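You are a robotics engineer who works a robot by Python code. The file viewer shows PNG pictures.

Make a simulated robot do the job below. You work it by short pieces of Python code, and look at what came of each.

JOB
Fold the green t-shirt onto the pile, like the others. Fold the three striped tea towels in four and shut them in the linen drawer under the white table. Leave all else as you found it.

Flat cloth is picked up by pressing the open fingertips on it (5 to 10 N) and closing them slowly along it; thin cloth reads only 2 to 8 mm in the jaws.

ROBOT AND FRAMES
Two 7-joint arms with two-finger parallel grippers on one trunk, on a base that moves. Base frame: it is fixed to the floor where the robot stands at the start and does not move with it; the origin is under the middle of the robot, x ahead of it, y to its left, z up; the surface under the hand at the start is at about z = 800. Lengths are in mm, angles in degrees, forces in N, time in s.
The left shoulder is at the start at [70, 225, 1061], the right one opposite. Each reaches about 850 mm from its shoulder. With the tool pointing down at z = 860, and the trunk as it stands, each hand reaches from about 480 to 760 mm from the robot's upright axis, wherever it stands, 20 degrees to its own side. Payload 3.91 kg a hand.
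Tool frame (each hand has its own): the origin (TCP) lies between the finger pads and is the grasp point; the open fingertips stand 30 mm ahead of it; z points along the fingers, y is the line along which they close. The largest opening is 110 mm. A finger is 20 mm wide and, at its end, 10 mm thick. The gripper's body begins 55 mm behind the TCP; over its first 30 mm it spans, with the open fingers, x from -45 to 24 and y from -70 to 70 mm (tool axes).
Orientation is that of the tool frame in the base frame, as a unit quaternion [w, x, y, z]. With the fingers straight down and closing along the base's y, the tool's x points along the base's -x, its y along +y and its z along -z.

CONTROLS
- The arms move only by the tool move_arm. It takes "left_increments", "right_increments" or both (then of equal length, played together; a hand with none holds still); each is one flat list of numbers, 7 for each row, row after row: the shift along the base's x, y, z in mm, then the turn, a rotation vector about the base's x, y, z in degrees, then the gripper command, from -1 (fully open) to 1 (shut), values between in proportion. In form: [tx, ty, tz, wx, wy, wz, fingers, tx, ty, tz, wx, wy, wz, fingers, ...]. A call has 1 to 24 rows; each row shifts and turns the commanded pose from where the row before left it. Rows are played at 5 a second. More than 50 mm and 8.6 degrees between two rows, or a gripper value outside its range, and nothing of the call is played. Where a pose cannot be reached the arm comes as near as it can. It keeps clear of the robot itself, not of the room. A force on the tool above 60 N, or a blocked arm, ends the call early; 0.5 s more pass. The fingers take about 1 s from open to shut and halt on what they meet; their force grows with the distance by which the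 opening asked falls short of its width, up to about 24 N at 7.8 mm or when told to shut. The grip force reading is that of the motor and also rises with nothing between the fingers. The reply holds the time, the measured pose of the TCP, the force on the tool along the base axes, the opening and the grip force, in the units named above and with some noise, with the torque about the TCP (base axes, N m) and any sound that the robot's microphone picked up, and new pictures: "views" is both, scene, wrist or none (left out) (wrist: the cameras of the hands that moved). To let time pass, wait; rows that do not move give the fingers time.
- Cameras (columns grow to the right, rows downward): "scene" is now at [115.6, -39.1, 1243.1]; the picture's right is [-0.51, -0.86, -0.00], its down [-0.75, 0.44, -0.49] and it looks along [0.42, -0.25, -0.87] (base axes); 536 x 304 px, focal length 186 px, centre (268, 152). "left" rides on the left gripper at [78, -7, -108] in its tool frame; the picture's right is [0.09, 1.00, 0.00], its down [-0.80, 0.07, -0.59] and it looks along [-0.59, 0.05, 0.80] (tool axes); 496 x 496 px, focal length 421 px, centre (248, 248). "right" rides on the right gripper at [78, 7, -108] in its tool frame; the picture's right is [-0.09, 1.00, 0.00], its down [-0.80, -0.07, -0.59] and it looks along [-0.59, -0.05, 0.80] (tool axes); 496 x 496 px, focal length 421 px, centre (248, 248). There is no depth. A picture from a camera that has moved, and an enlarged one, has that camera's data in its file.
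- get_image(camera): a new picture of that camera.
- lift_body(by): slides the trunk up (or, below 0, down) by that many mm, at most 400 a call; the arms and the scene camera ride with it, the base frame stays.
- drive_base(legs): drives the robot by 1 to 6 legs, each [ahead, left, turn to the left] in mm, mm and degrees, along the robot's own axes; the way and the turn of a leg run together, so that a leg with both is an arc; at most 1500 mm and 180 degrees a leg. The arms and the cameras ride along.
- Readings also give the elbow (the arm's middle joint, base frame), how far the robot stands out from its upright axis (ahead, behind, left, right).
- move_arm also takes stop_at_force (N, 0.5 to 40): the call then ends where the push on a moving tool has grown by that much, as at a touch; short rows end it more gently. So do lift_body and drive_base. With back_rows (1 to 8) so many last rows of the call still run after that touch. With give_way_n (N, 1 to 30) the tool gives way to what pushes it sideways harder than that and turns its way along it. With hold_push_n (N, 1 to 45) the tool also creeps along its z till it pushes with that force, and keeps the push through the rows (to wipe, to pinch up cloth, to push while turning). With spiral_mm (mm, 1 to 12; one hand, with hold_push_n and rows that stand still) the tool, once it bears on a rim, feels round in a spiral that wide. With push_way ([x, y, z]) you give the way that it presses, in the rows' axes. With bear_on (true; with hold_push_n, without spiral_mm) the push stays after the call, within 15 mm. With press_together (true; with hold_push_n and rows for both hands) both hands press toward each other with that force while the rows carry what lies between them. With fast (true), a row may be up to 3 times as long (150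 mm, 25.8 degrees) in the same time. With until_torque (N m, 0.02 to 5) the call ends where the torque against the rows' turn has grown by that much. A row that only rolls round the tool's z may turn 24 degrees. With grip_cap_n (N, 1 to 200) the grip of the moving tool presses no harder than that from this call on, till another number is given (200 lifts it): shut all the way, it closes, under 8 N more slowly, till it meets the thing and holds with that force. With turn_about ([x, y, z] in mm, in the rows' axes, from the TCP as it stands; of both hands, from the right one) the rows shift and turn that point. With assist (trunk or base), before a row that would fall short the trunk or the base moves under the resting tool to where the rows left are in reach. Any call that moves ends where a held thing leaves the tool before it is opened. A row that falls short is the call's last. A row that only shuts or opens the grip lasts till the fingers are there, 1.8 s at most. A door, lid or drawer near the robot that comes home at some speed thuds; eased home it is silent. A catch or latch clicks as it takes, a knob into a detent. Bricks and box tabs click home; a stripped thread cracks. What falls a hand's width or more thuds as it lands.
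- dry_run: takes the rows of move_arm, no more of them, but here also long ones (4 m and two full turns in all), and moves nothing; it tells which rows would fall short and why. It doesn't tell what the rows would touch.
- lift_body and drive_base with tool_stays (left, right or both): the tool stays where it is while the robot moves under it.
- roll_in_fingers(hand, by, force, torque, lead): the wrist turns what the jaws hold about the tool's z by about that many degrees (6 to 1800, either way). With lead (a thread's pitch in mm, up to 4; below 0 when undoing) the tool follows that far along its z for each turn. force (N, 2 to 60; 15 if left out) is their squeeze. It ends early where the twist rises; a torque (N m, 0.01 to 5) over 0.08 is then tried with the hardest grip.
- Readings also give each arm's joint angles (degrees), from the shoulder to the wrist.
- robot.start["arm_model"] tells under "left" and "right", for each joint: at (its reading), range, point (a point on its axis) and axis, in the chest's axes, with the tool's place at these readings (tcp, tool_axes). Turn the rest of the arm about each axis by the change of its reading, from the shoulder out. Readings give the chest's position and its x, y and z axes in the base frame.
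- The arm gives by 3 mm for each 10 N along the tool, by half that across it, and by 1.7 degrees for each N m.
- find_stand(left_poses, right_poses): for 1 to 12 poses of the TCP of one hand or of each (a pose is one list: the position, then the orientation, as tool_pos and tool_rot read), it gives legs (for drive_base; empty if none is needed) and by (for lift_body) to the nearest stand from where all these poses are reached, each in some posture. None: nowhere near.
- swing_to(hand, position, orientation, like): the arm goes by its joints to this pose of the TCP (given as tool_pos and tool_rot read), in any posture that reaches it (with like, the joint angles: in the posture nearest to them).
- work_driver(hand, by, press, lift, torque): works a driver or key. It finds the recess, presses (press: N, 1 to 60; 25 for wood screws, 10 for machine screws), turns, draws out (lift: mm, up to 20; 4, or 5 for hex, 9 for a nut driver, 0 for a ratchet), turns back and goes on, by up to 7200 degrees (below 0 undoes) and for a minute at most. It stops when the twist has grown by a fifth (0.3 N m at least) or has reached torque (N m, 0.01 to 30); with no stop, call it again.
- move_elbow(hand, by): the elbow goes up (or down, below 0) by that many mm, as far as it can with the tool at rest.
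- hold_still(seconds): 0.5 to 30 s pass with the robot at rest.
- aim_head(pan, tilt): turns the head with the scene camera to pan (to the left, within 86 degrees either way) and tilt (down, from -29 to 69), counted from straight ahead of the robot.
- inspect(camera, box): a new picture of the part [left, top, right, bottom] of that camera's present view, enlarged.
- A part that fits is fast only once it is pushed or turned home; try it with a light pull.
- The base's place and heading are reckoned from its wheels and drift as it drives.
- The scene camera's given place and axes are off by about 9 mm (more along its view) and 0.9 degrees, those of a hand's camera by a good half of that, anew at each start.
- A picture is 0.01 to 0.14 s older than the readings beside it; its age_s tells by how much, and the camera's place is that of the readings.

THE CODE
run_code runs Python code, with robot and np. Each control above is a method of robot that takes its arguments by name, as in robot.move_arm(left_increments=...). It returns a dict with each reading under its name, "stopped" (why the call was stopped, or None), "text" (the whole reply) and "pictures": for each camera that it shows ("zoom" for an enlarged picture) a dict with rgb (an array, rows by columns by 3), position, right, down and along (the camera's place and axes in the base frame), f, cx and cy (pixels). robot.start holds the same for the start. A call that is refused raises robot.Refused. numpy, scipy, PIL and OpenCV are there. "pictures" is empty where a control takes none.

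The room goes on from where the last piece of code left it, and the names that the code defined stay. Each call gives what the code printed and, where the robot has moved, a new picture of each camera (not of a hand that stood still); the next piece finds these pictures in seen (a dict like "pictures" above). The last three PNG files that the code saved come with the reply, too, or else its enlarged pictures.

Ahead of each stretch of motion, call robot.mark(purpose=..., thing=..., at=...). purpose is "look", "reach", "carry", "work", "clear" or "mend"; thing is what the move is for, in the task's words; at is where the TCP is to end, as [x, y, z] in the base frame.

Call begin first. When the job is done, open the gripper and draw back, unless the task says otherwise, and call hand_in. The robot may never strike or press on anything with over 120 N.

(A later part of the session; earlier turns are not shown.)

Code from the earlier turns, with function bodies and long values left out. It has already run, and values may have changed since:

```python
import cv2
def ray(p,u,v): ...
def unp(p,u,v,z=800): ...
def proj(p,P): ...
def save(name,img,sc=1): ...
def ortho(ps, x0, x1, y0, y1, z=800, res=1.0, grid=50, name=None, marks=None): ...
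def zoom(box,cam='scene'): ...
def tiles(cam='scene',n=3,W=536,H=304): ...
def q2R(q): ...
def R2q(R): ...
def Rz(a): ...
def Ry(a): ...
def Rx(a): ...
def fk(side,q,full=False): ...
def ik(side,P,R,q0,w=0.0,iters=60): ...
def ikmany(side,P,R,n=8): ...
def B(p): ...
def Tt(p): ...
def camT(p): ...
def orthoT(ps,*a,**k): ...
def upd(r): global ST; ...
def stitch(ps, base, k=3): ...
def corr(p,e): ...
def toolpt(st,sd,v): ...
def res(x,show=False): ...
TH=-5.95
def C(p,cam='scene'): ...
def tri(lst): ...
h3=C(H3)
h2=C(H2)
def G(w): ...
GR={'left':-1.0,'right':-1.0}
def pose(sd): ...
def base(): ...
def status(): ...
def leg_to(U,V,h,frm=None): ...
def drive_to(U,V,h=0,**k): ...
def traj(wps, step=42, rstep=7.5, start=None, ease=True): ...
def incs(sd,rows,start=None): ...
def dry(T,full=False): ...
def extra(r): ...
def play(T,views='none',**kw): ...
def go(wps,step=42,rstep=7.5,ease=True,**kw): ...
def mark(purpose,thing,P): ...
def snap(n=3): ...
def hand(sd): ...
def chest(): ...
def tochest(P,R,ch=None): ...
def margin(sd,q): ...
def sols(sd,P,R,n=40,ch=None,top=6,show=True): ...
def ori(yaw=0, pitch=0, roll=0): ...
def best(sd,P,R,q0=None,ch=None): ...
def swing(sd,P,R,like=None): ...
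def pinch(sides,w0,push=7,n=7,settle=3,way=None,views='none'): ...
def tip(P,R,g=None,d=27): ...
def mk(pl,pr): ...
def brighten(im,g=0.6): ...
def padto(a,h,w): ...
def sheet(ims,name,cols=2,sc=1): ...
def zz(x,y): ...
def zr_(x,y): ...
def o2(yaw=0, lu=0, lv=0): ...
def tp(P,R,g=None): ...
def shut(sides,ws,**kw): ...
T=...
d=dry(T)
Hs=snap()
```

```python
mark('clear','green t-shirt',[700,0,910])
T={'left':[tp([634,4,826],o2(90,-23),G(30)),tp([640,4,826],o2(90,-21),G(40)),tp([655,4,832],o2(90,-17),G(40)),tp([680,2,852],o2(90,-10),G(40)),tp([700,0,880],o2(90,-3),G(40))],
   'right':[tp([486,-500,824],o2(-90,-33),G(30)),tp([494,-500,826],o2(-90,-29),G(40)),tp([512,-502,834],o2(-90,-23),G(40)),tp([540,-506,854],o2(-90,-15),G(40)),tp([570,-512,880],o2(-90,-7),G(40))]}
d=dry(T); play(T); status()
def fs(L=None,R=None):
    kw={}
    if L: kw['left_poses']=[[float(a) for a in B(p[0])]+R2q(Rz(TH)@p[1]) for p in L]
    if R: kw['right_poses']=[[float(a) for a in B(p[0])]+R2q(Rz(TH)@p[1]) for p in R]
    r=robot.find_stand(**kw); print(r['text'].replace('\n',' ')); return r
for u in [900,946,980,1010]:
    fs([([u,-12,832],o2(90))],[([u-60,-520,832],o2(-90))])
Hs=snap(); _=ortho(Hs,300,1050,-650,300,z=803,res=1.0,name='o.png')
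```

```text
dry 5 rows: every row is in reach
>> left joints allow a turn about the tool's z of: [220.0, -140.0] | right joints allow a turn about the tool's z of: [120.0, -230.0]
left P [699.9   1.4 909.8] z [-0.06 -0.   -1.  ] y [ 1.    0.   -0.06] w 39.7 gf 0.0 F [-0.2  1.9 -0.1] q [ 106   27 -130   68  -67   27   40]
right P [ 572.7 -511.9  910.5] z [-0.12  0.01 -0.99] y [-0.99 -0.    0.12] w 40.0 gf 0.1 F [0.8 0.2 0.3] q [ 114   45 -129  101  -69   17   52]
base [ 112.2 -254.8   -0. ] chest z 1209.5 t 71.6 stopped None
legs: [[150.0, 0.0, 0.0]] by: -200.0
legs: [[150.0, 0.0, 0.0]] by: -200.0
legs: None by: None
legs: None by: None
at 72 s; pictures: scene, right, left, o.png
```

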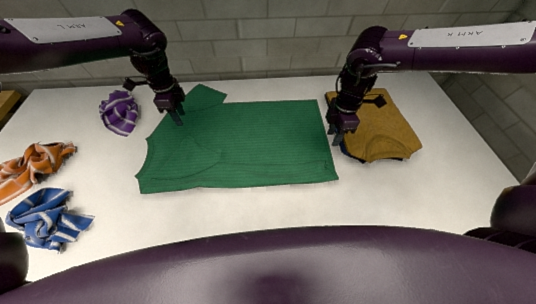

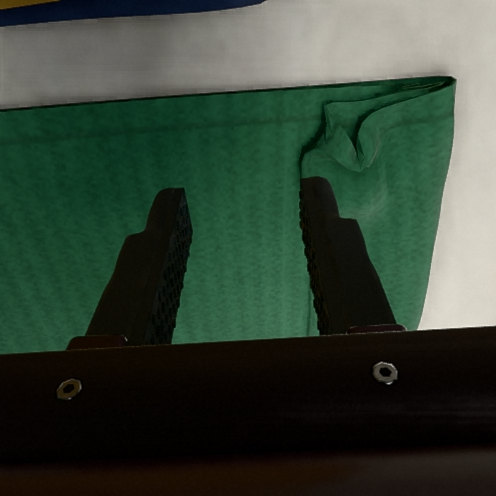

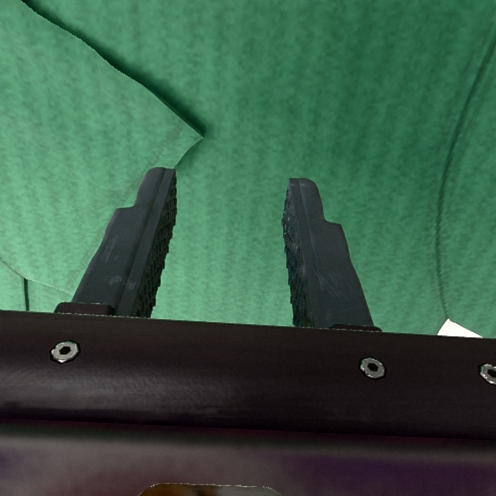

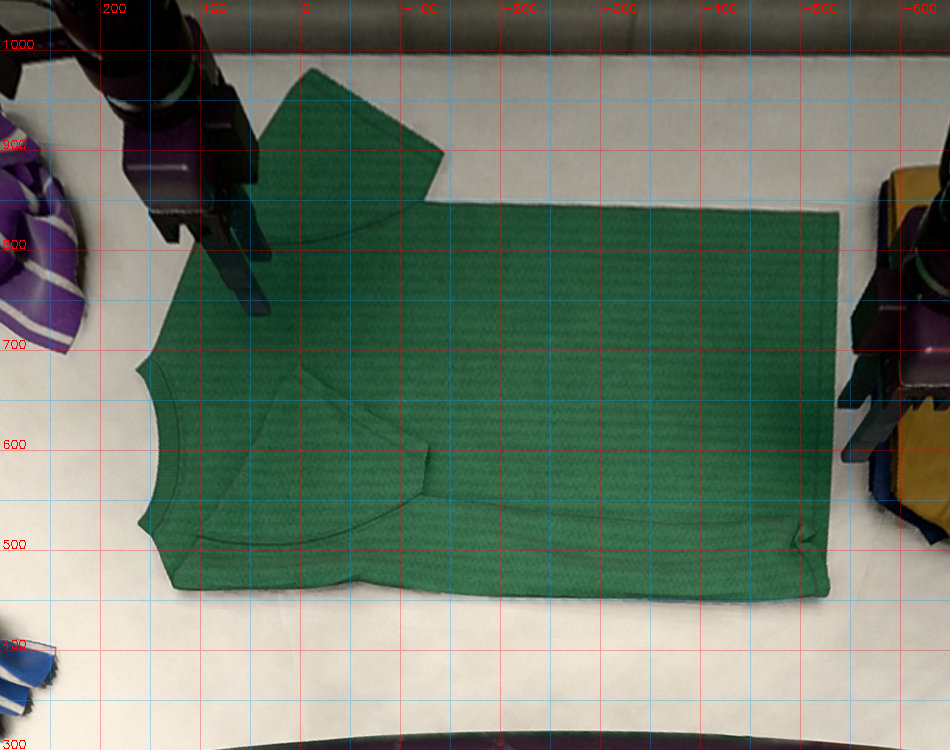

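```python
mark('reach','green t-shirt',[946,-12,835])
b=base(); r=drive_to(262,b[1],0); extra(r); status()
Hs=snap(); _=ortho(Hs,400,1050,-650,300,z=802,res=1.0,name='o.png')
T=traj({'left':[tp([930,-10,850],o2(90),G(40)),tp([946,-12,804],o2(90))],'right':[tp([795,-520,850],o2(-90),G(40)),tp([806,-520,804],o2(-90))]})
d=dry(T)
```

```text
left P [852.8   0.8 908.6] z [-0.06 -0.   -1.  ] y [ 1.    0.   -0.06] w 39.7 gf 0.1 F [-0.3  0.4  0.2] q [ 106   27 -130   67  -67   27   40]
right P [ 725.4 -511.8  909.6] z [-0.12  0.   -0.99] y [-0.99 -0.    0.12] w 40.0 gf 0.1 F [1.8 1.3 0.4] q [ 114   45 -129  101  -69   17   52]
base [ 258.  -256.1    0. ] chest z 1209.5 t 73.7 stopped None
dry 5 rows: left hand would fall short: row 4, 5 (row 4: joint 3 at its end (1 is at the shoulder); short by 9.0 mm and 0.0 degrees; another posture of the arm reaches the last pose; with assist the robot looks for a place from which the rows are in reach)
at 74 s; pictures: scene, right, left, o.png
```

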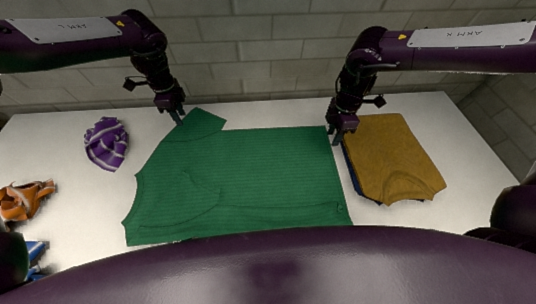

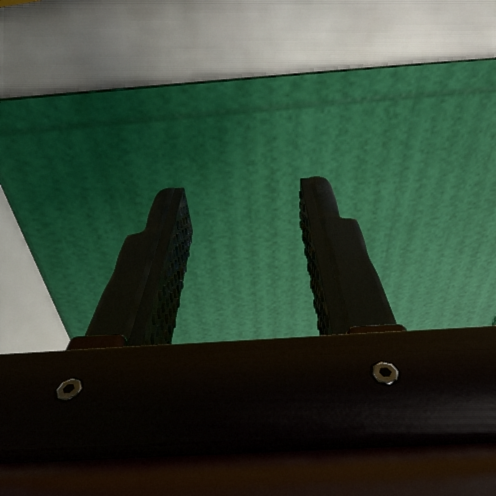

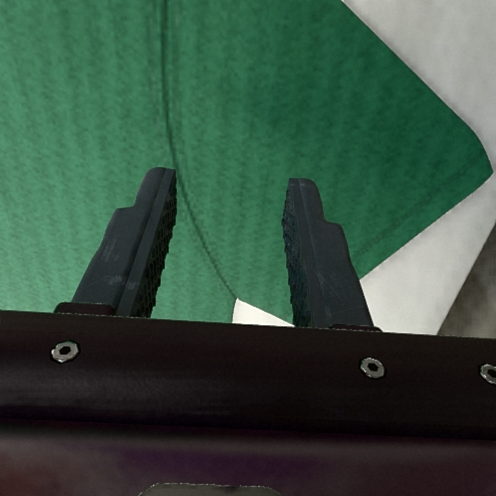

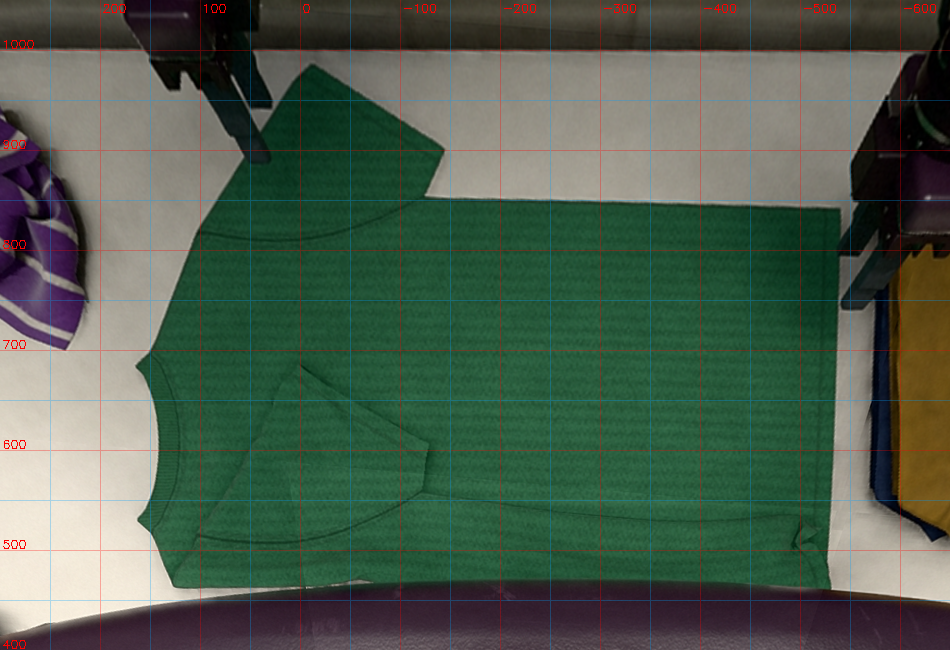

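```python
def wallview(p,U,v0=-900,v1=700,z0=780,z1=1200,res=2):
    V,Z=np.meshgrid(np.arange(v1,v0,-res),np.arange(z1,z0,-res))
    P=np.stack([np.full_like(V,U),V,Z],-1).astype(float); uv=proj(p,P).astype(np.float32)
    return cv2.remap(np.ascontiguousarray(p['rgb']),uv[...,0]-.5,uv[...,1]-.5,cv2.INTER_LINEAR)
def hp(im):
    g=cv2.cvtColor(im,cv2.COLOR_RGB2GRAY).astype(np.float32); m=cv2.erode((g>45).astype(np.uint8),np.ones((15,15)))
    return np.clip(cv2.GaussianBlur(g,(0,0),1)-cv2.GaussianBlur(g,(0,0),5),-6,6)*m
sc=[]
for U in range(1000,1300,10):
    a=hp(wallview(h3,U,z0=830)); b_=hp(wallview(Hs,U,z0=830)); sc.append((round(float((a*b_).sum()/np.sqrt((a*a).sum()*(b_*b_).sum())),2),U))
print(sorted(sc)[::-1][:5])
U=sorted(sc)[-1][1]; save('w.png',np.vstack([wallview(h3,U),wallview(Hs,U)]))
```

```text
[(0.26, 1040), (0.2, 1030), (0.19, 1050), (0.17, 1020), (0.14, 1010)]
at 74 s; pictures: w.png
```

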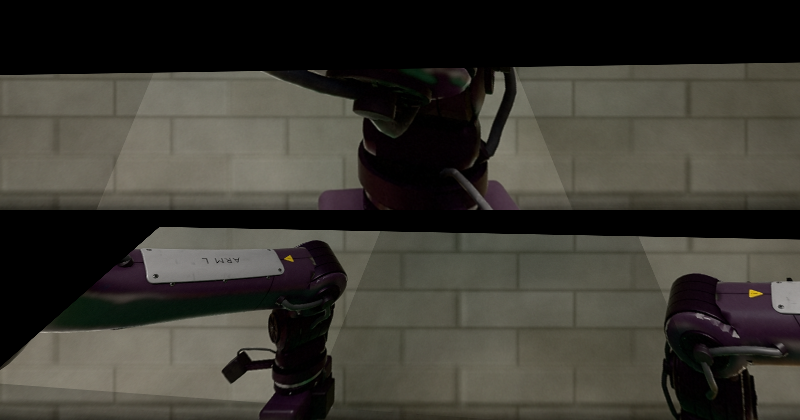

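```python
mark('reach','green t-shirt',[948,-12,832])
upd(robot.lift_body(by=-50))
T=traj({'left':[tp([930,-10,822],o2(90),G(36)),tp([948,-12,804],o2(90))],'right':[tp([812,-522,822],o2(-90,-4),G(40)),tp([828,-523,803],o2(-90,-4))]},step=30)
d=dry(T)
def pinch2(spec,push=7,n=6,settle=3,tail=3):
    # spec: {side:(w0, shift vector in table frame over the closing)}
    kw={}
    for s,(w0,sh) in spec.items():
        rows=[[0,0,0,0,0,0,G(w0)]]*settle+[list(B(np.array(sh,float)/n))+[0,0,0,G(w)] for w in np.linspace(w0,0,n+1)[1:]]+[[0,0,0,0,0,0,1]]*tail
        kw[s+'_increments']=[float(a) for r in rows for a in r]; GR[s]=1.0
    r=upd(robot.move_arm(views='none',hold_push_n=push,**kw)); extra(r); return r
if 'every row' in d['text']:
    play(T); status()
    pinch2({'left':(36,[-14,0,0]),'right':(40,[-16,0,0])}); status()
```

```text
dry 5 rows: left hand would fall short: row 5 (row 5: joint 3 at its end (1 is at the shoulder); short by 11.0 mm and 0.0 degrees; another posture of the arm reaches the last pose; with assist the robot looks for a place from which the rows are in reach)
at 75 s; pictures: scene, right, left
```

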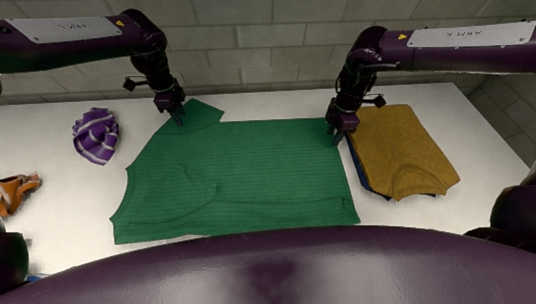

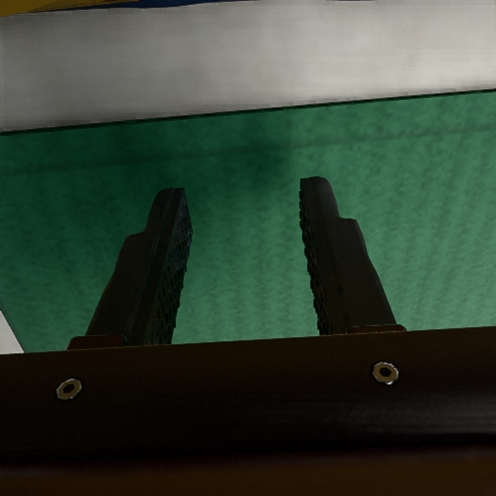

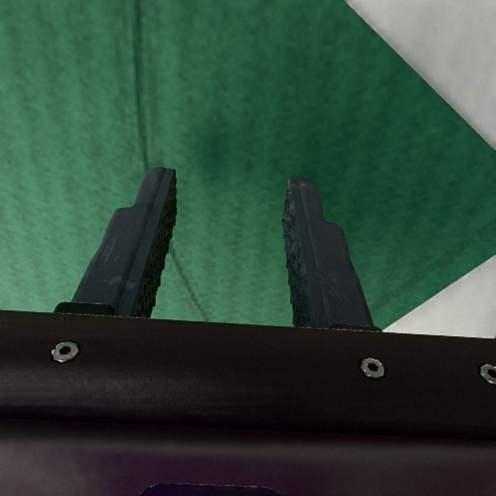

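```python
status()
sols('left',[948,-12,834],o2(90),n=60,top=8)
for u,v,l in [(940,-12,0),(935,-12,0),(944,-12,3),(944,-12,5)]:
    T=traj({'left':[tp([u-15,-10,822],o2(90,l),G(36)),tp([u,v,802],o2(90,l))]},step=15); print(u,l); d=dry(T)
```

```text
left P [851.9   0.6 860.3] z [-0.06 -0.   -1.  ] y [ 1.    0.   -0.06] w 39.7 gf 0.0 F [ 0.4  2.  -0.8] q [ 106   27 -130   67  -67   27   40]
right P [ 724.8 -511.7  860.6] z [-0.12  0.01 -0.99] y [-0.99 -0.01  0.12] w 40.0 gf 0.0 F [ 1.3  0.1 -0.3] q [ 114   45 -129  101  -69   17   52]
base [ 258.1 -256.1    0. ] chest z 1160.2 t 75.0 stopped None
left [ 63   6   3  27 -49 -90 -48] m 25 elbow [ 343.  260. -116.]
left [  60   -2   -4   33   42  -93 -128] m 21 elbow [ 337.  215. -132.]
left [ 55   2   4  41 -21 -97 -74] m 18 elbow [ 325.  241. -154.]
left [  54    1   -2   42   13  -97 -102] m 18 elbow [ 323.  230. -158.]
left [  75   -5   12    8   59  -75 -146] m 6 elbow [361. 204. -59.]
left [ 77   8 -13   5 -58 -73 -37] m 3 elbow [362. 263. -50.]
940 0
dry 8 rows: every row is in reach
935 0
dry 8 rows: every row is in reach
944 3
dry 8 rows: every row is in reach
944 5
dry 8 rows: every row is in reach
at 75 s; pictures: scene
```

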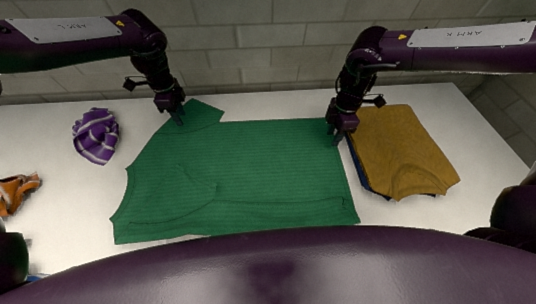

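```python
mark('reach','green t-shirt',[942,-12,832])
T=traj({'left':[tp([928,-10,822],o2(90,1),G(40)),tp([942,-12,804],o2(90,1.5))],'right':[tp([812,-522,822],o2(-90,-4),G(40)),tp([828,-523,803],o2(-90,-4))]},step=22)
d=dry(T)
if 'every row' in d['text']:
    play(T); status()
    pinch2({'left':(40,[-16,0,0]),'right':(40,[-16,0,0])}); status()
```

```text
dry 7 rows: every row is in reach
>> left joints allow a turn about the tool's z of: [210.0, -150.0] | right joints allow a turn about the tool's z of: [140.0, -220.0]
left P [943.4 -11.9 833.1] z [ 0.02 -0.   -1.  ] y [ 1.   -0.    0.02] w 39.7 gf 0.0 F [-0.4 -0.1  2. ] q [  91    5 -139   25  -63   43   31]
right P [ 831.  -522.8  832.2] z [-0.07  0.   -1.  ] y [-1.    0.01  0.07] w 40.0 gf 0.1 F [ 1.3 -0.2  0.5] q [ 103   32 -127   72  -67   22   40]
base [ 258.1 -256.1    0. ] chest z 1159.8 t 77.3 stopped None
>> left joints allow a turn about the tool's z of: [210.0, -160.0] | right joints allow a turn about the tool's z of: [140.0, -220.0]
left P [927.1 -12.2 832.5] z [ 0.03  0.   -1.  ] y [ 1.   -0.    0.03] w 3.5 gf 24.0 F [0.5 1.5 6.8] q [  94   13 -130   38  -65   32   31]
right P [ 815.4 -522.6  831.8] z [-0.07  0.   -1.  ] y [-1.    0.    0.07] w 6.7 gf 4.6 F [ 1.5 -0.5  7. ] q [ 103   35 -126   77  -67   20   42]
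base [ 258.1 -256.1    0. ] chest z 1159.9 t 79.9 stopped None
at 80 s; pictures: scene, right, left
```

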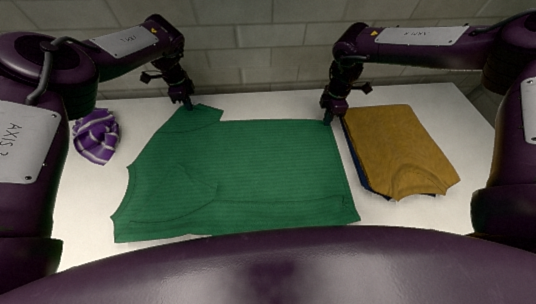

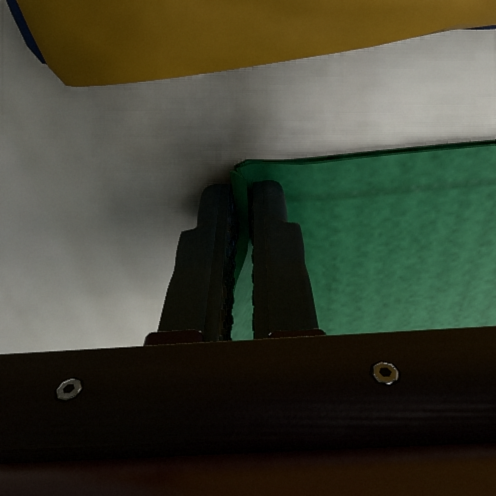

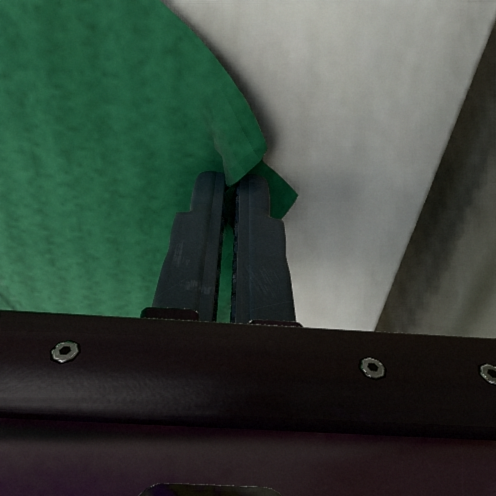

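```python
mark('work','green t-shirt',[610,-8,860])
T=traj({'left':[tp([905,-12,850],o2(90,3)),tp([840,-11,895],o2(90,8)),tp([745,-10,892],o2(90,14)),tp([665,-8,858],o2(90,20))],
        'right':[tp([808,-522,818],o2(-90,0)),tp([790,-522,836],o2(-90,10)),tp([755,-521,842],o2(-90,20)),tp([725,-520,832],o2(-90,28))]},step=32)
d=dry(T)
if 'every row' in d['text']: play(T)
status()
Hs=snap(); _=ortho(Hs,400,1050,-650,300,z=806,res=1.0,name='o.png')
```

```text
dry 12 rows: every row is in reach
>> left joints allow a turn about the tool's z of: [230.0, -110.0] | right joints allow a turn about the tool's z of: [120.0, -220.0]
off left [-2.2  0.5 -3.6]
left P [652.5  -7.5 882.6] z [ 0.33  0.   -0.94] y [0.94 0.   0.33] w 3.5 gf 23.9 F [1.9 2.5 1.2] q [ 115   70 -124  137  -68  -19   63]
right P [ 710.3 -520.   855.4] z [ 0.46 -0.   -0.89] y [-0.89 -0.01 -0.46] w 3.8 gf 24.0 F [1.2 0.5 0.7] q [ 104   71 -121  128  -56  -29   48]
base [ 258.1 -256.1    0. ] chest z 1160.7 t 82.9 stopped None
at 83 s; pictures: scene, right, left, o.png
```

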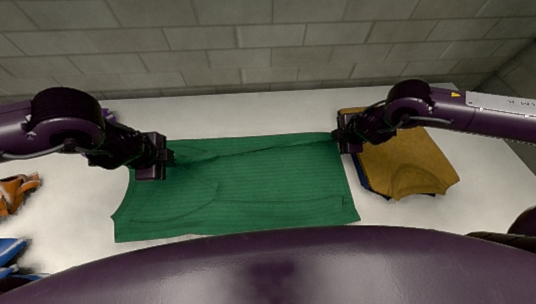

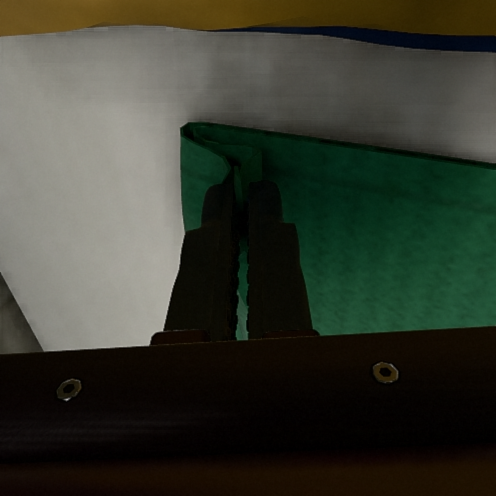

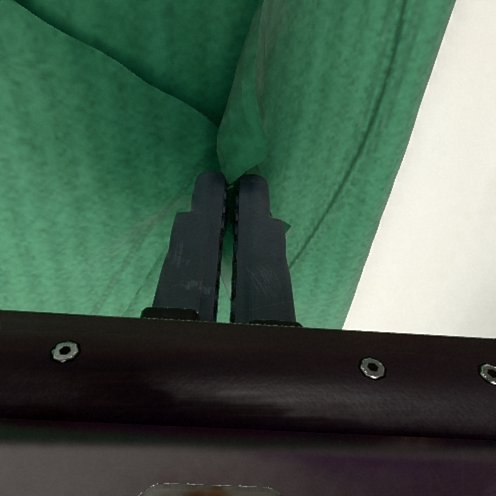

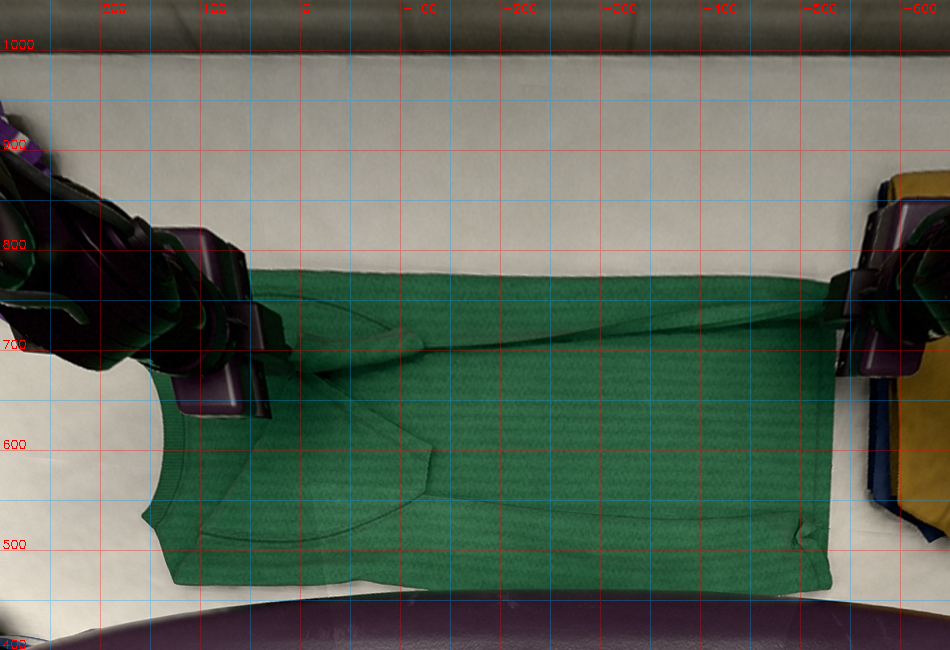

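```python
mark('work','green t-shirt',[585,-6,860])
for ll,lr in [(20,30),(14,25),(8,20),(4,15)]:
    T=traj({'left':[tp([625,-7,848],o2(90,(20+ll)/2)),tp([590,-6,832],o2(90,ll))],
        'right':[tp([690,-519,830],o2(-90,(28+lr)/2)),tp([664,-518,822],o2(-90,lr))]},step=24)
    d=dry(T)
    if 'every row' in d['text']: play(T); break
status()
Hs=snap(); _=ortho(Hs,400,1050,-650,300,z=806,res=1.0,name='o.png')
```

```text
dry 5 rows: left hand would fall short: row 3, 4, 5 (row 3: joint 4 at its end (1 is at the shoulder); short by 5.0 mm and 0.0 degrees; the last pose is in reach with the trunk moved by 50.0 mm; with assist the robot looks for a place from which the rows are in reach)
dry 5 rows: every row is in reach
>> left joints allow a turn about the tool's z of: [230.0, -110.0] | right joints allow a turn about the tool's z of: [120.0, -220.0]
left P [583.2  -6.9 861.1] z [ 0.25 -0.   -0.97] y [ 0.97 -0.    0.25] w 3.5 gf 24.1 F [0.6 0.8 0.4] q [ 58  77 -68 144 -84 -24  64]
right P [ 650.8 -517.9  849.2] z [ 0.43 -0.   -0.9 ] y [-0.9   0.01 -0.43] w 3.8 gf 24.3 F [ 1.7  0.6 -0.7] q [ 103   78 -121  137  -60  -32   51]
base [ 258.1 -256.1    0. ] chest z 1158.6 t 86.5 stopped None
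at 86 s; pictures: scene, right, left, o.png
```

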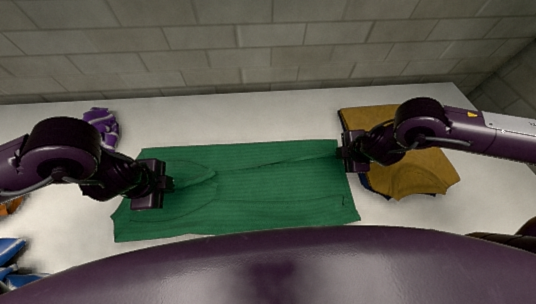

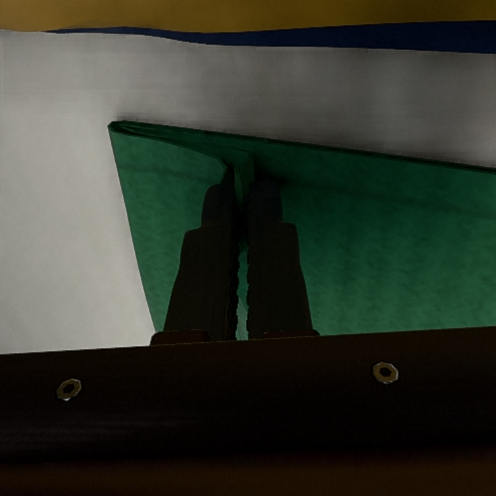

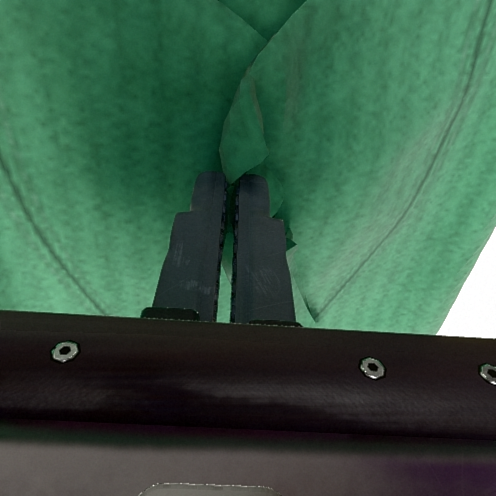

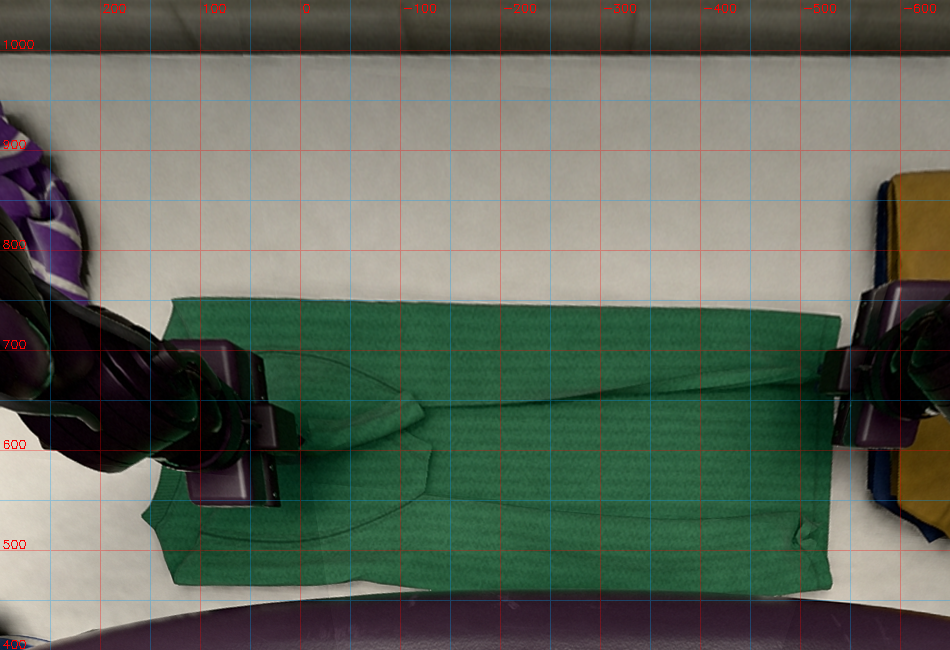

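```python
mark('clear','green t-shirt',[560,0,920])
T={'left':[tp([588,-6,830],o2(90,12),G(30)),tp([582,-6,830],o2(90,7),G(40)),tp([570,-6,836],o2(90,1),G(40)),tp([556,-6,856],o2(88,-5),G(45)),tp([552,-10,890],o2(82,-6),G(55))],
   'right':[tp([662,-518,824],o2(-90,24),G(30)),tp([655,-518,826],o2(-90,20),G(40)),tp([642,-516,834],o2(-90,14),G(40)),tp([634,-508,858],o2(-87,8),G(45)),tp([640,-485,890],o2(-81,3),G(55))]}
d=dry(T); play(T); status()
Hs=snap(); _=ortho(Hs,400,1050,-650,300,z=806,res=1.0,name='o.png')
def chest_at(U,V,h,z): return np.array([U+3,V,z]),Rz(h)
ch=chest_at(140,-40,25,1160)
for sd,P in [('left',[495,113,835]),('right',[722,113,835]),('left',[495,-40,960]),('right',[722,-40,960])]:
    print(sd,P,best(sd,P,o2(0),ch=ch))
ch=chest_at(140,-400,25,1160)
for sd,P in [('left',[495,-430,850]),('right',[722,-430,850])]:
    print(sd,P,best(sd,P,o2(0,0,25),ch=ch))
```

```text
dry 5 rows: every row is in reach
>> left joints allow a turn about the tool's z of: [230.0, -110.0] | right joints allow a turn about the tool's z of: [110.0, -230.0]
left P [556.3  -9.9 919.4] z [-0.11  0.   -0.99] y [ 0.99 -0.13 -0.11] w 54.7 gf 0.1 F [-0.1  0.9 -2.8] q [ 122   68 -119  141  -84   14   63]
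right P [ 639.3 -485.6  919.8] z [ 0.05 -0.   -1.  ] y [-0.99 -0.16 -0.05] w 55.0 gf 0.0 F [ 0.7 -0.1 -0.3] q [ 120   60 -118  130  -78    7   59]
base [ 258.1 -256.1    0. ] chest z 1159.7 t 88.6 stopped None
left [495, 113, 835] [ 105.4    6.5 -117.9  104.3  -61.3    8.8  -18.8]
right [722, 113, 835] [  99.1   10.6 -123.4   62.6  -65.1   22.3  -10.8]
left [495, -40, 960] [ 118.6  -14.1 -100.6   93.6  -70.2   26.7   -5.3]
right [722, -40, 960] [ 120.3   38.9 -124.    90.7  -75.9   23.1  -17.4]
left [495, -430, 850] None
right [722, -430, 850] [ 100.2   64.3 -116.8   97.9  -50.3   15.   -28.8]
at 89 s; pictures: scene, right, left, o.png
```

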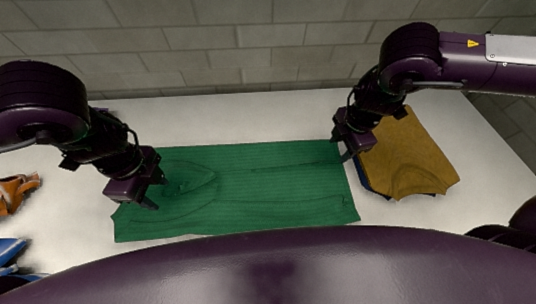

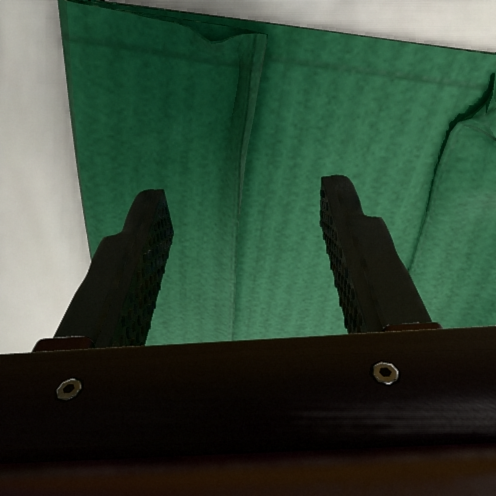

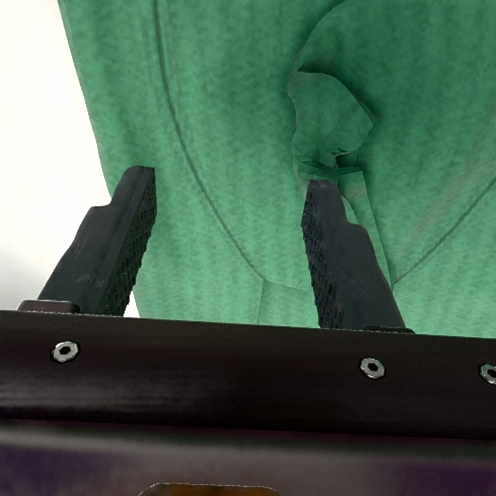

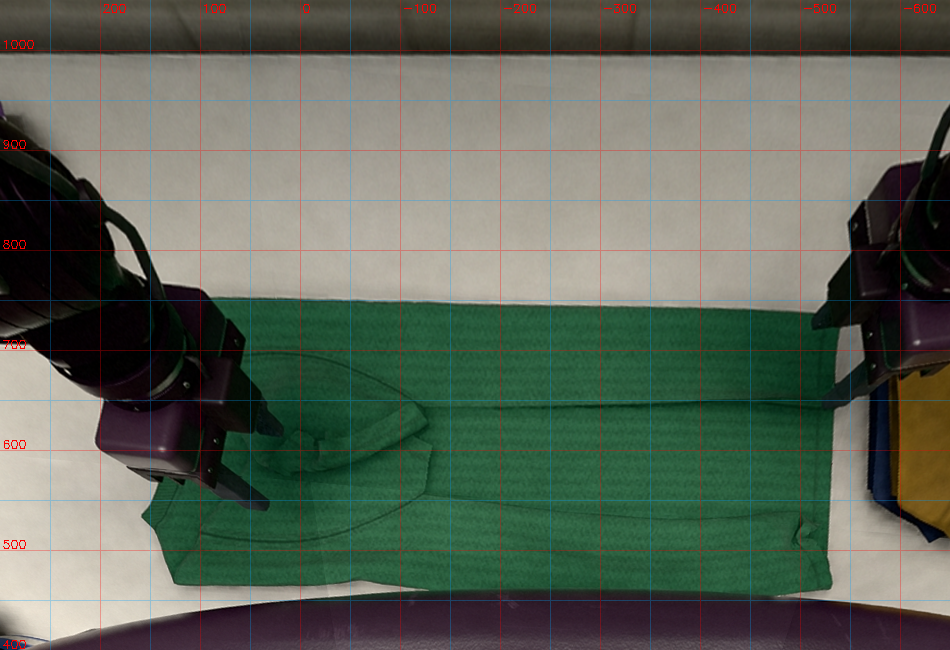

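```python
save('w.png',brighten(np.vstack([wallview(h2,1040,v0=-2000,v1=-600,z0=700,z1=1400,res=2),wallview(Hs,1040,v0=-2000,v1=-600,z0=700,z1=1400,res=2)])))
for h,U,V in [(35,175,-185),(40,175,-230)]:
    ch=chest_at(U,V,h,1160)
    for sd,P,R in [('left',[495,113,835],o2(0)),('right',[722,113,835],o2(0)),('left',[495,20,970],o2(0,0,10)),('right',[722,20,970],o2(0,0,10)),('left',[495,20,850],o2(0,0,25)),('right',[722,20,850],o2(0,0,25))]:
        print(h,sd,P,best(sd,P,R,ch=ch))
```

```text
35 left [495, 113, 835] [ 108.6   16.7 -124.5  104.1  -58.1   10.8  -40.1]
35 right [722, 113, 835] [  95.    -0.9 -124.2   44.5  -68.1   27.6   -5.8]
35 left [495, 20, 970] [ 124.     2.7 -108.   107.7  -74.3   24.1  -23.5]
35 right [722, 20, 970] [ 114.6   31.4 -115.1   86.   -69.1   22.     1. ]
35 left [495, 20, 850] [ 108.7  -14.6 -118.4   98.5  -79.4    7.1  -16.8]
35 right [722, 20, 850] [  94.8   44.2 -110.6   92.8  -47.7    5.4   -4.8]
40 left [495, 113, 835] [ 108.5   13.8 -126.1   96.6  -57.    14.5  -48.7]
40 right [722, 113, 835] [  92.6   -4.1 -127.9   33.5  -69.    32.8   -7.1]
40 left [495, 20, 970] [ 124.1    2.7 -110.5  103.9  -73.2   23.8  -32.6]
40 right [722, 20, 970] [ 114.1   31.2 -115.5   82.6  -69.5   21.9    2.7]
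40 left [495, 20, 850] [ 109.2  -13.3 -120.2   96.5  -77.1    5.4  -24.7]
40 right [722, 20, 850] [  94.7   44.3 -110.5   90.6  -47.7    4.6   -2. ]
at 89 s; pictures: w.png
```

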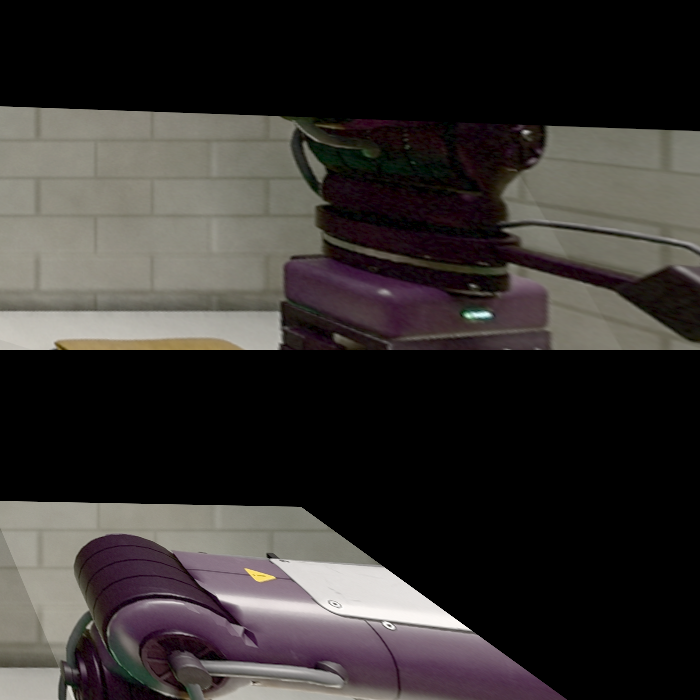

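```python
mark('reach','green t-shirt',[495,113,835])
r=drive_to(175,-160,35); extra(r); status()
Hs=snap(); _=ortho(Hs,400,900,-650,300,z=806,res=0.8,name='o.png')
```

```text
left P [272.2 212.9 919.3] z [-0.09 -0.06 -0.99] y [ 0.88  0.47 -0.11] w 54.7 gf 0.1 F [-1.4  1.5 -0.9] q [ 122   68 -119  141  -84   14   62]
right P [ 618.5 -123.9  919.6] z [ 0.04  0.03 -1.  ] y [-0.71 -0.71 -0.05] w 55.0 gf 0.1 F [-0.1  0.4 -0.3] q [ 120   60 -118  130  -78    7   59]
base [ 175.7 -158.1   36. ] chest z 1159.7 t 90.8 stopped None
at 91 s; pictures: scene, right, left, o.png
```

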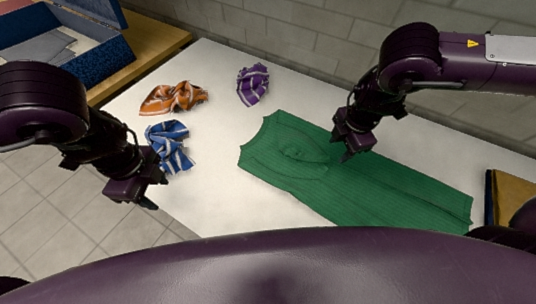

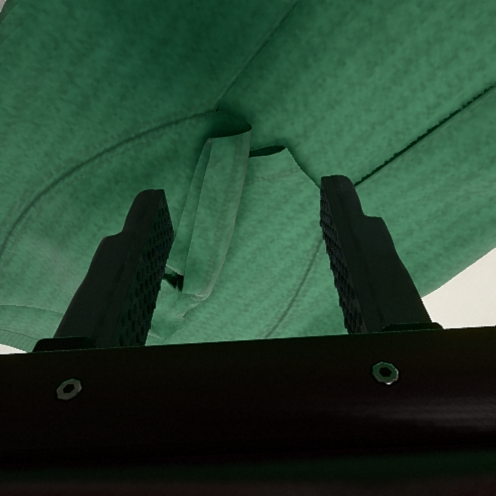

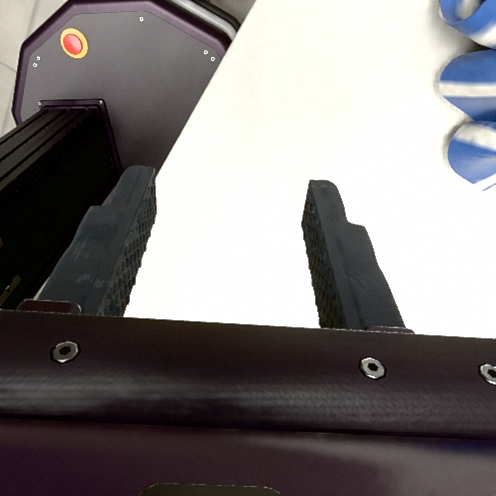

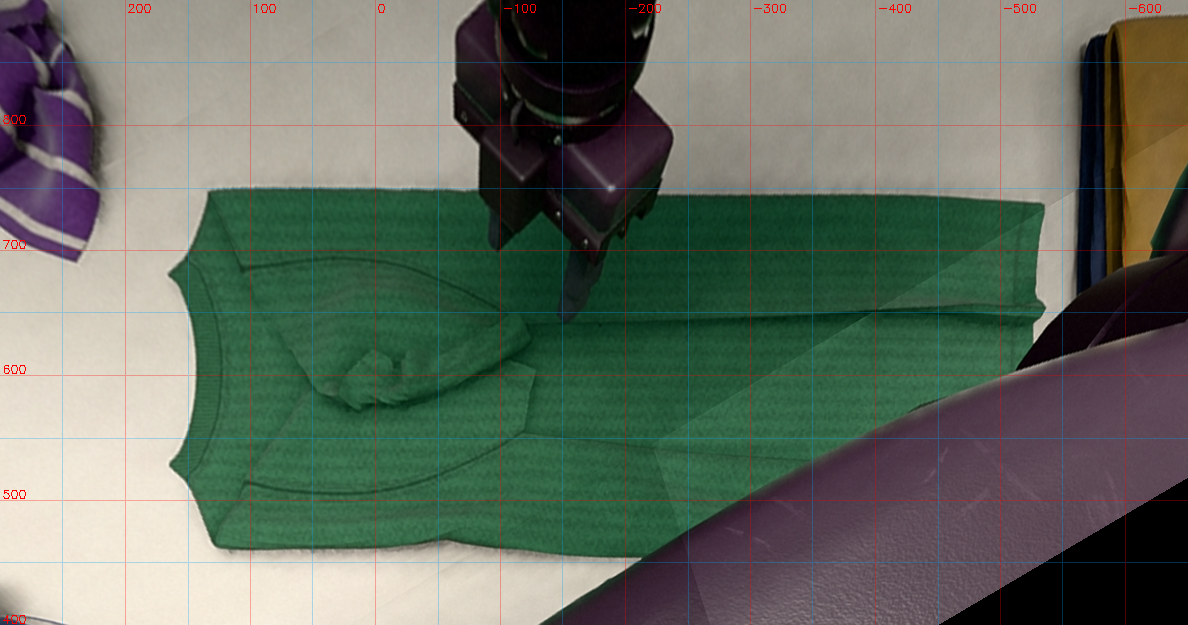

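```python
T=traj({'left':[tp([470,122,860],o2(10,0,-5),G(52)),tp([485,119,825],o2(0,0,-6)),tp([485,119,806],o2(0,0,-6))],
        'right':[tp([715,100,860],o2(-5,0,-5),G(52)),tp([726,121,825],o2(0,0,-6)),tp([726,121,806],o2(0,0,-6))]},step=36,rstep=8.3)
d=dry(T)
if 'every row' in d['text']:
    play(T); status()
    pinch2({'left':(52,[0,-20,0]),'right':(52,[0,-20,0])}); status()
```

```text
dry 16 rows: every row is in reach
>> left joints allow a turn about the tool's z of: [140.0, -220.0] | right joints allow a turn about the tool's z of: [190.0, -180.0]
left P [483.6 122.5 835.6] z [-0.   -0.1  -0.99] y [ 0.   -0.99  0.1 ] w 51.5 gf 0.0 F [-0.5  0.6 -1. ] q [ 110   19 -125  108  -53   13  -39]
right P [725.  124.9 836.2] z [-0.   -0.1  -0.99] y [ 0.   -0.99  0.1 ] w 51.8 gf 0.0 F [-0.2  1.3 -0.1] q [  99   -2 -133   48  -68   34   -2]
base [ 175.6 -158.    36. ] chest z 1160.2 t 95.0 stopped None
>> left joints allow a turn about the tool's z of: [150.0, -220.0] | right joints allow a turn about the tool's z of: [180.0, -180.0]
left P [484.6 103.1 833.8] z [ 0.01 -0.11 -0.99] y [ 0.   -0.99  0.11] w 4.5 gf 23.7 F [0.4 2.9 7. ] q [ 108   17 -123  108  -54   12  -36]
right P [724.9 105.5 833.4] z [-0.   -0.1  -0.99] y [-0.   -0.99  0.1 ] w 7.0 gf 20.3 F [-0.4  2.1  6.2] q [ 100    3 -130   54  -68   30   -1]
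base [ 175.6 -157.9   36. ] chest z 1160.2 t 97.7 stopped None
at 98 s; pictures: scene, right, left
```

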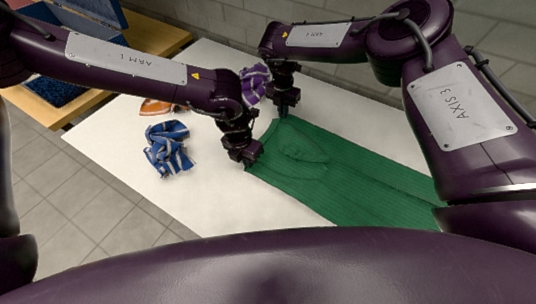

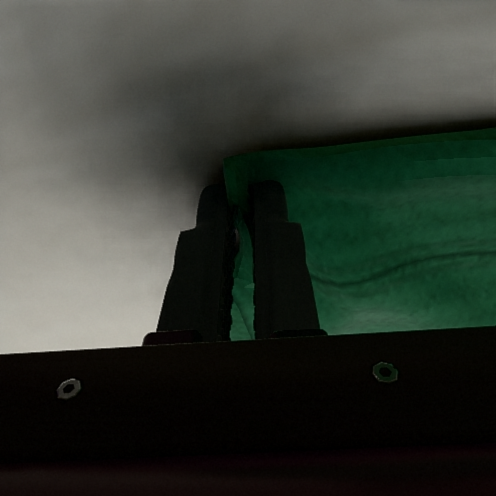

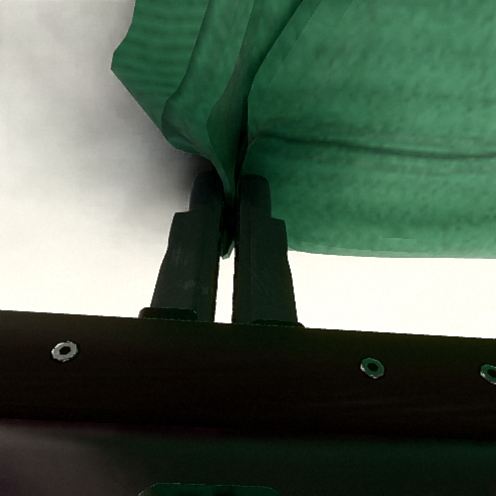

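```python
mark('work','green t-shirt',[480,-430,860])
T=traj({'left':[tp([485,88,845],o2(0,0,-4)),tp([485,50,915],o2(0,0,2)),tp([484,10,955],o2(0,0,8))],
        'right':[tp([726,90,845],o2(0,0,-4)),tp([726,52,915],o2(0,0,2)),tp([725,10,955],o2(0,0,8))]},step=32)
d=dry(T)
if 'every row' in d['text']:
    play(T); status()
    Hs=snap(); save('s.png',Hs['rgb'][150:750,500:1400])
```

```text
dry 7 rows: every row is in reach
>> left joints allow a turn about the tool's z of: [170.0, -190.0] | right joints allow a turn about the tool's z of: [170.0, -180.0]
off right [ 0.2 -2.9 -3.5]
left P [483.2   3.6 982.2] z [-0.01  0.14 -0.99] y [-0.   -0.99 -0.14] w 3.8 gf 23.9 F [ 0.9  0.1 -0.2] q [ 130   -2 -106  110  -68   30  -16]
right P [725.2   2.9 981.2] z [ 0.    0.14 -0.99] y [-0.   -0.99 -0.14] w 6.1 gf 17.3 F [-0.8  1.2 -0.2] q [ 122   38 -120   95  -70   24    2]
base [ 175.6 -158.    36. ] chest z 1159.8 t 100.2 stopped None
at 101 s; pictures: scene, right, left, s.png
```

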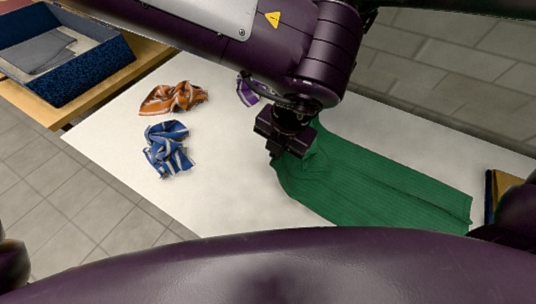

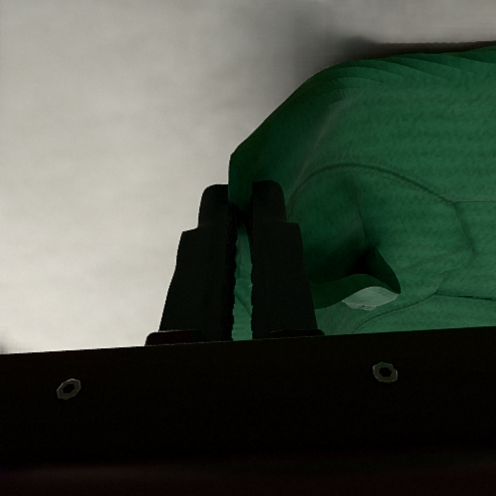

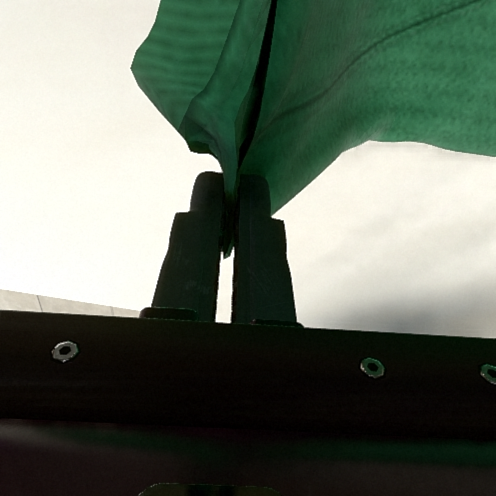

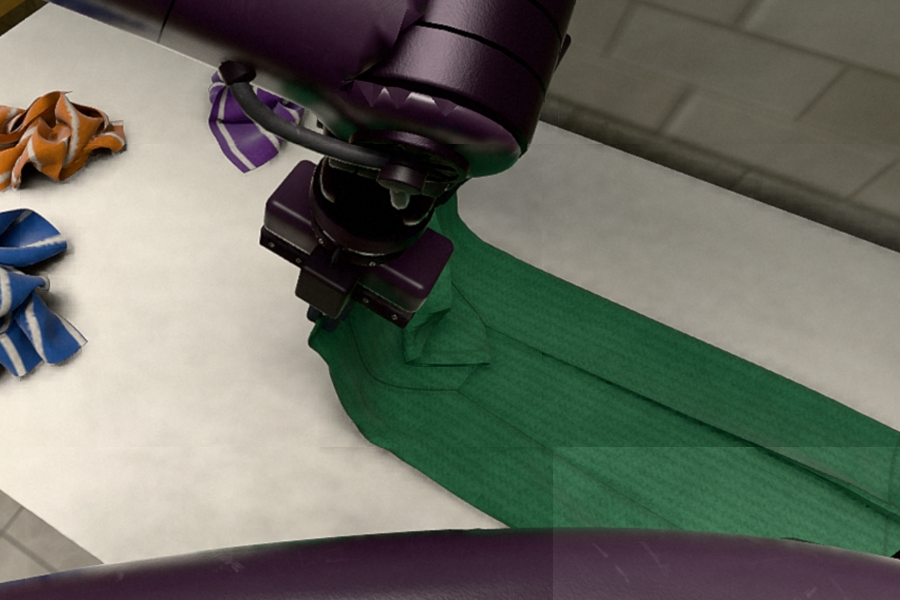

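```python
b=base(); r=drive_to(b[0]-8,b[1]-365,b[2]); extra(r); status()
Hs=snap(); _=ortho(Hs,400,950,-950,0,z=806,res=0.9,name='o.png')
```

```text
left P [ 475.3 -367.5  982.4] z [-0.01  0.14 -0.99] y [ 0.   -0.99 -0.14] w 3.8 gf 24.0 F [-0.3  1.7 -1. ] q [ 130   -2 -106  110  -68   30  -16]
right P [ 717.3 -366.4  981.4] z [ 0.    0.14 -0.99] y [ 0.01 -0.99 -0.14] w 6.1 gf 16.9 F [-2.1  1.4  0.6] q [ 122   38 -120   95  -70   23    2]
base [ 166.  -528.5   36.4] chest z 1159.8 t 103.7 stopped None
at 104 s; pictures: scene, right, left, o.png
```

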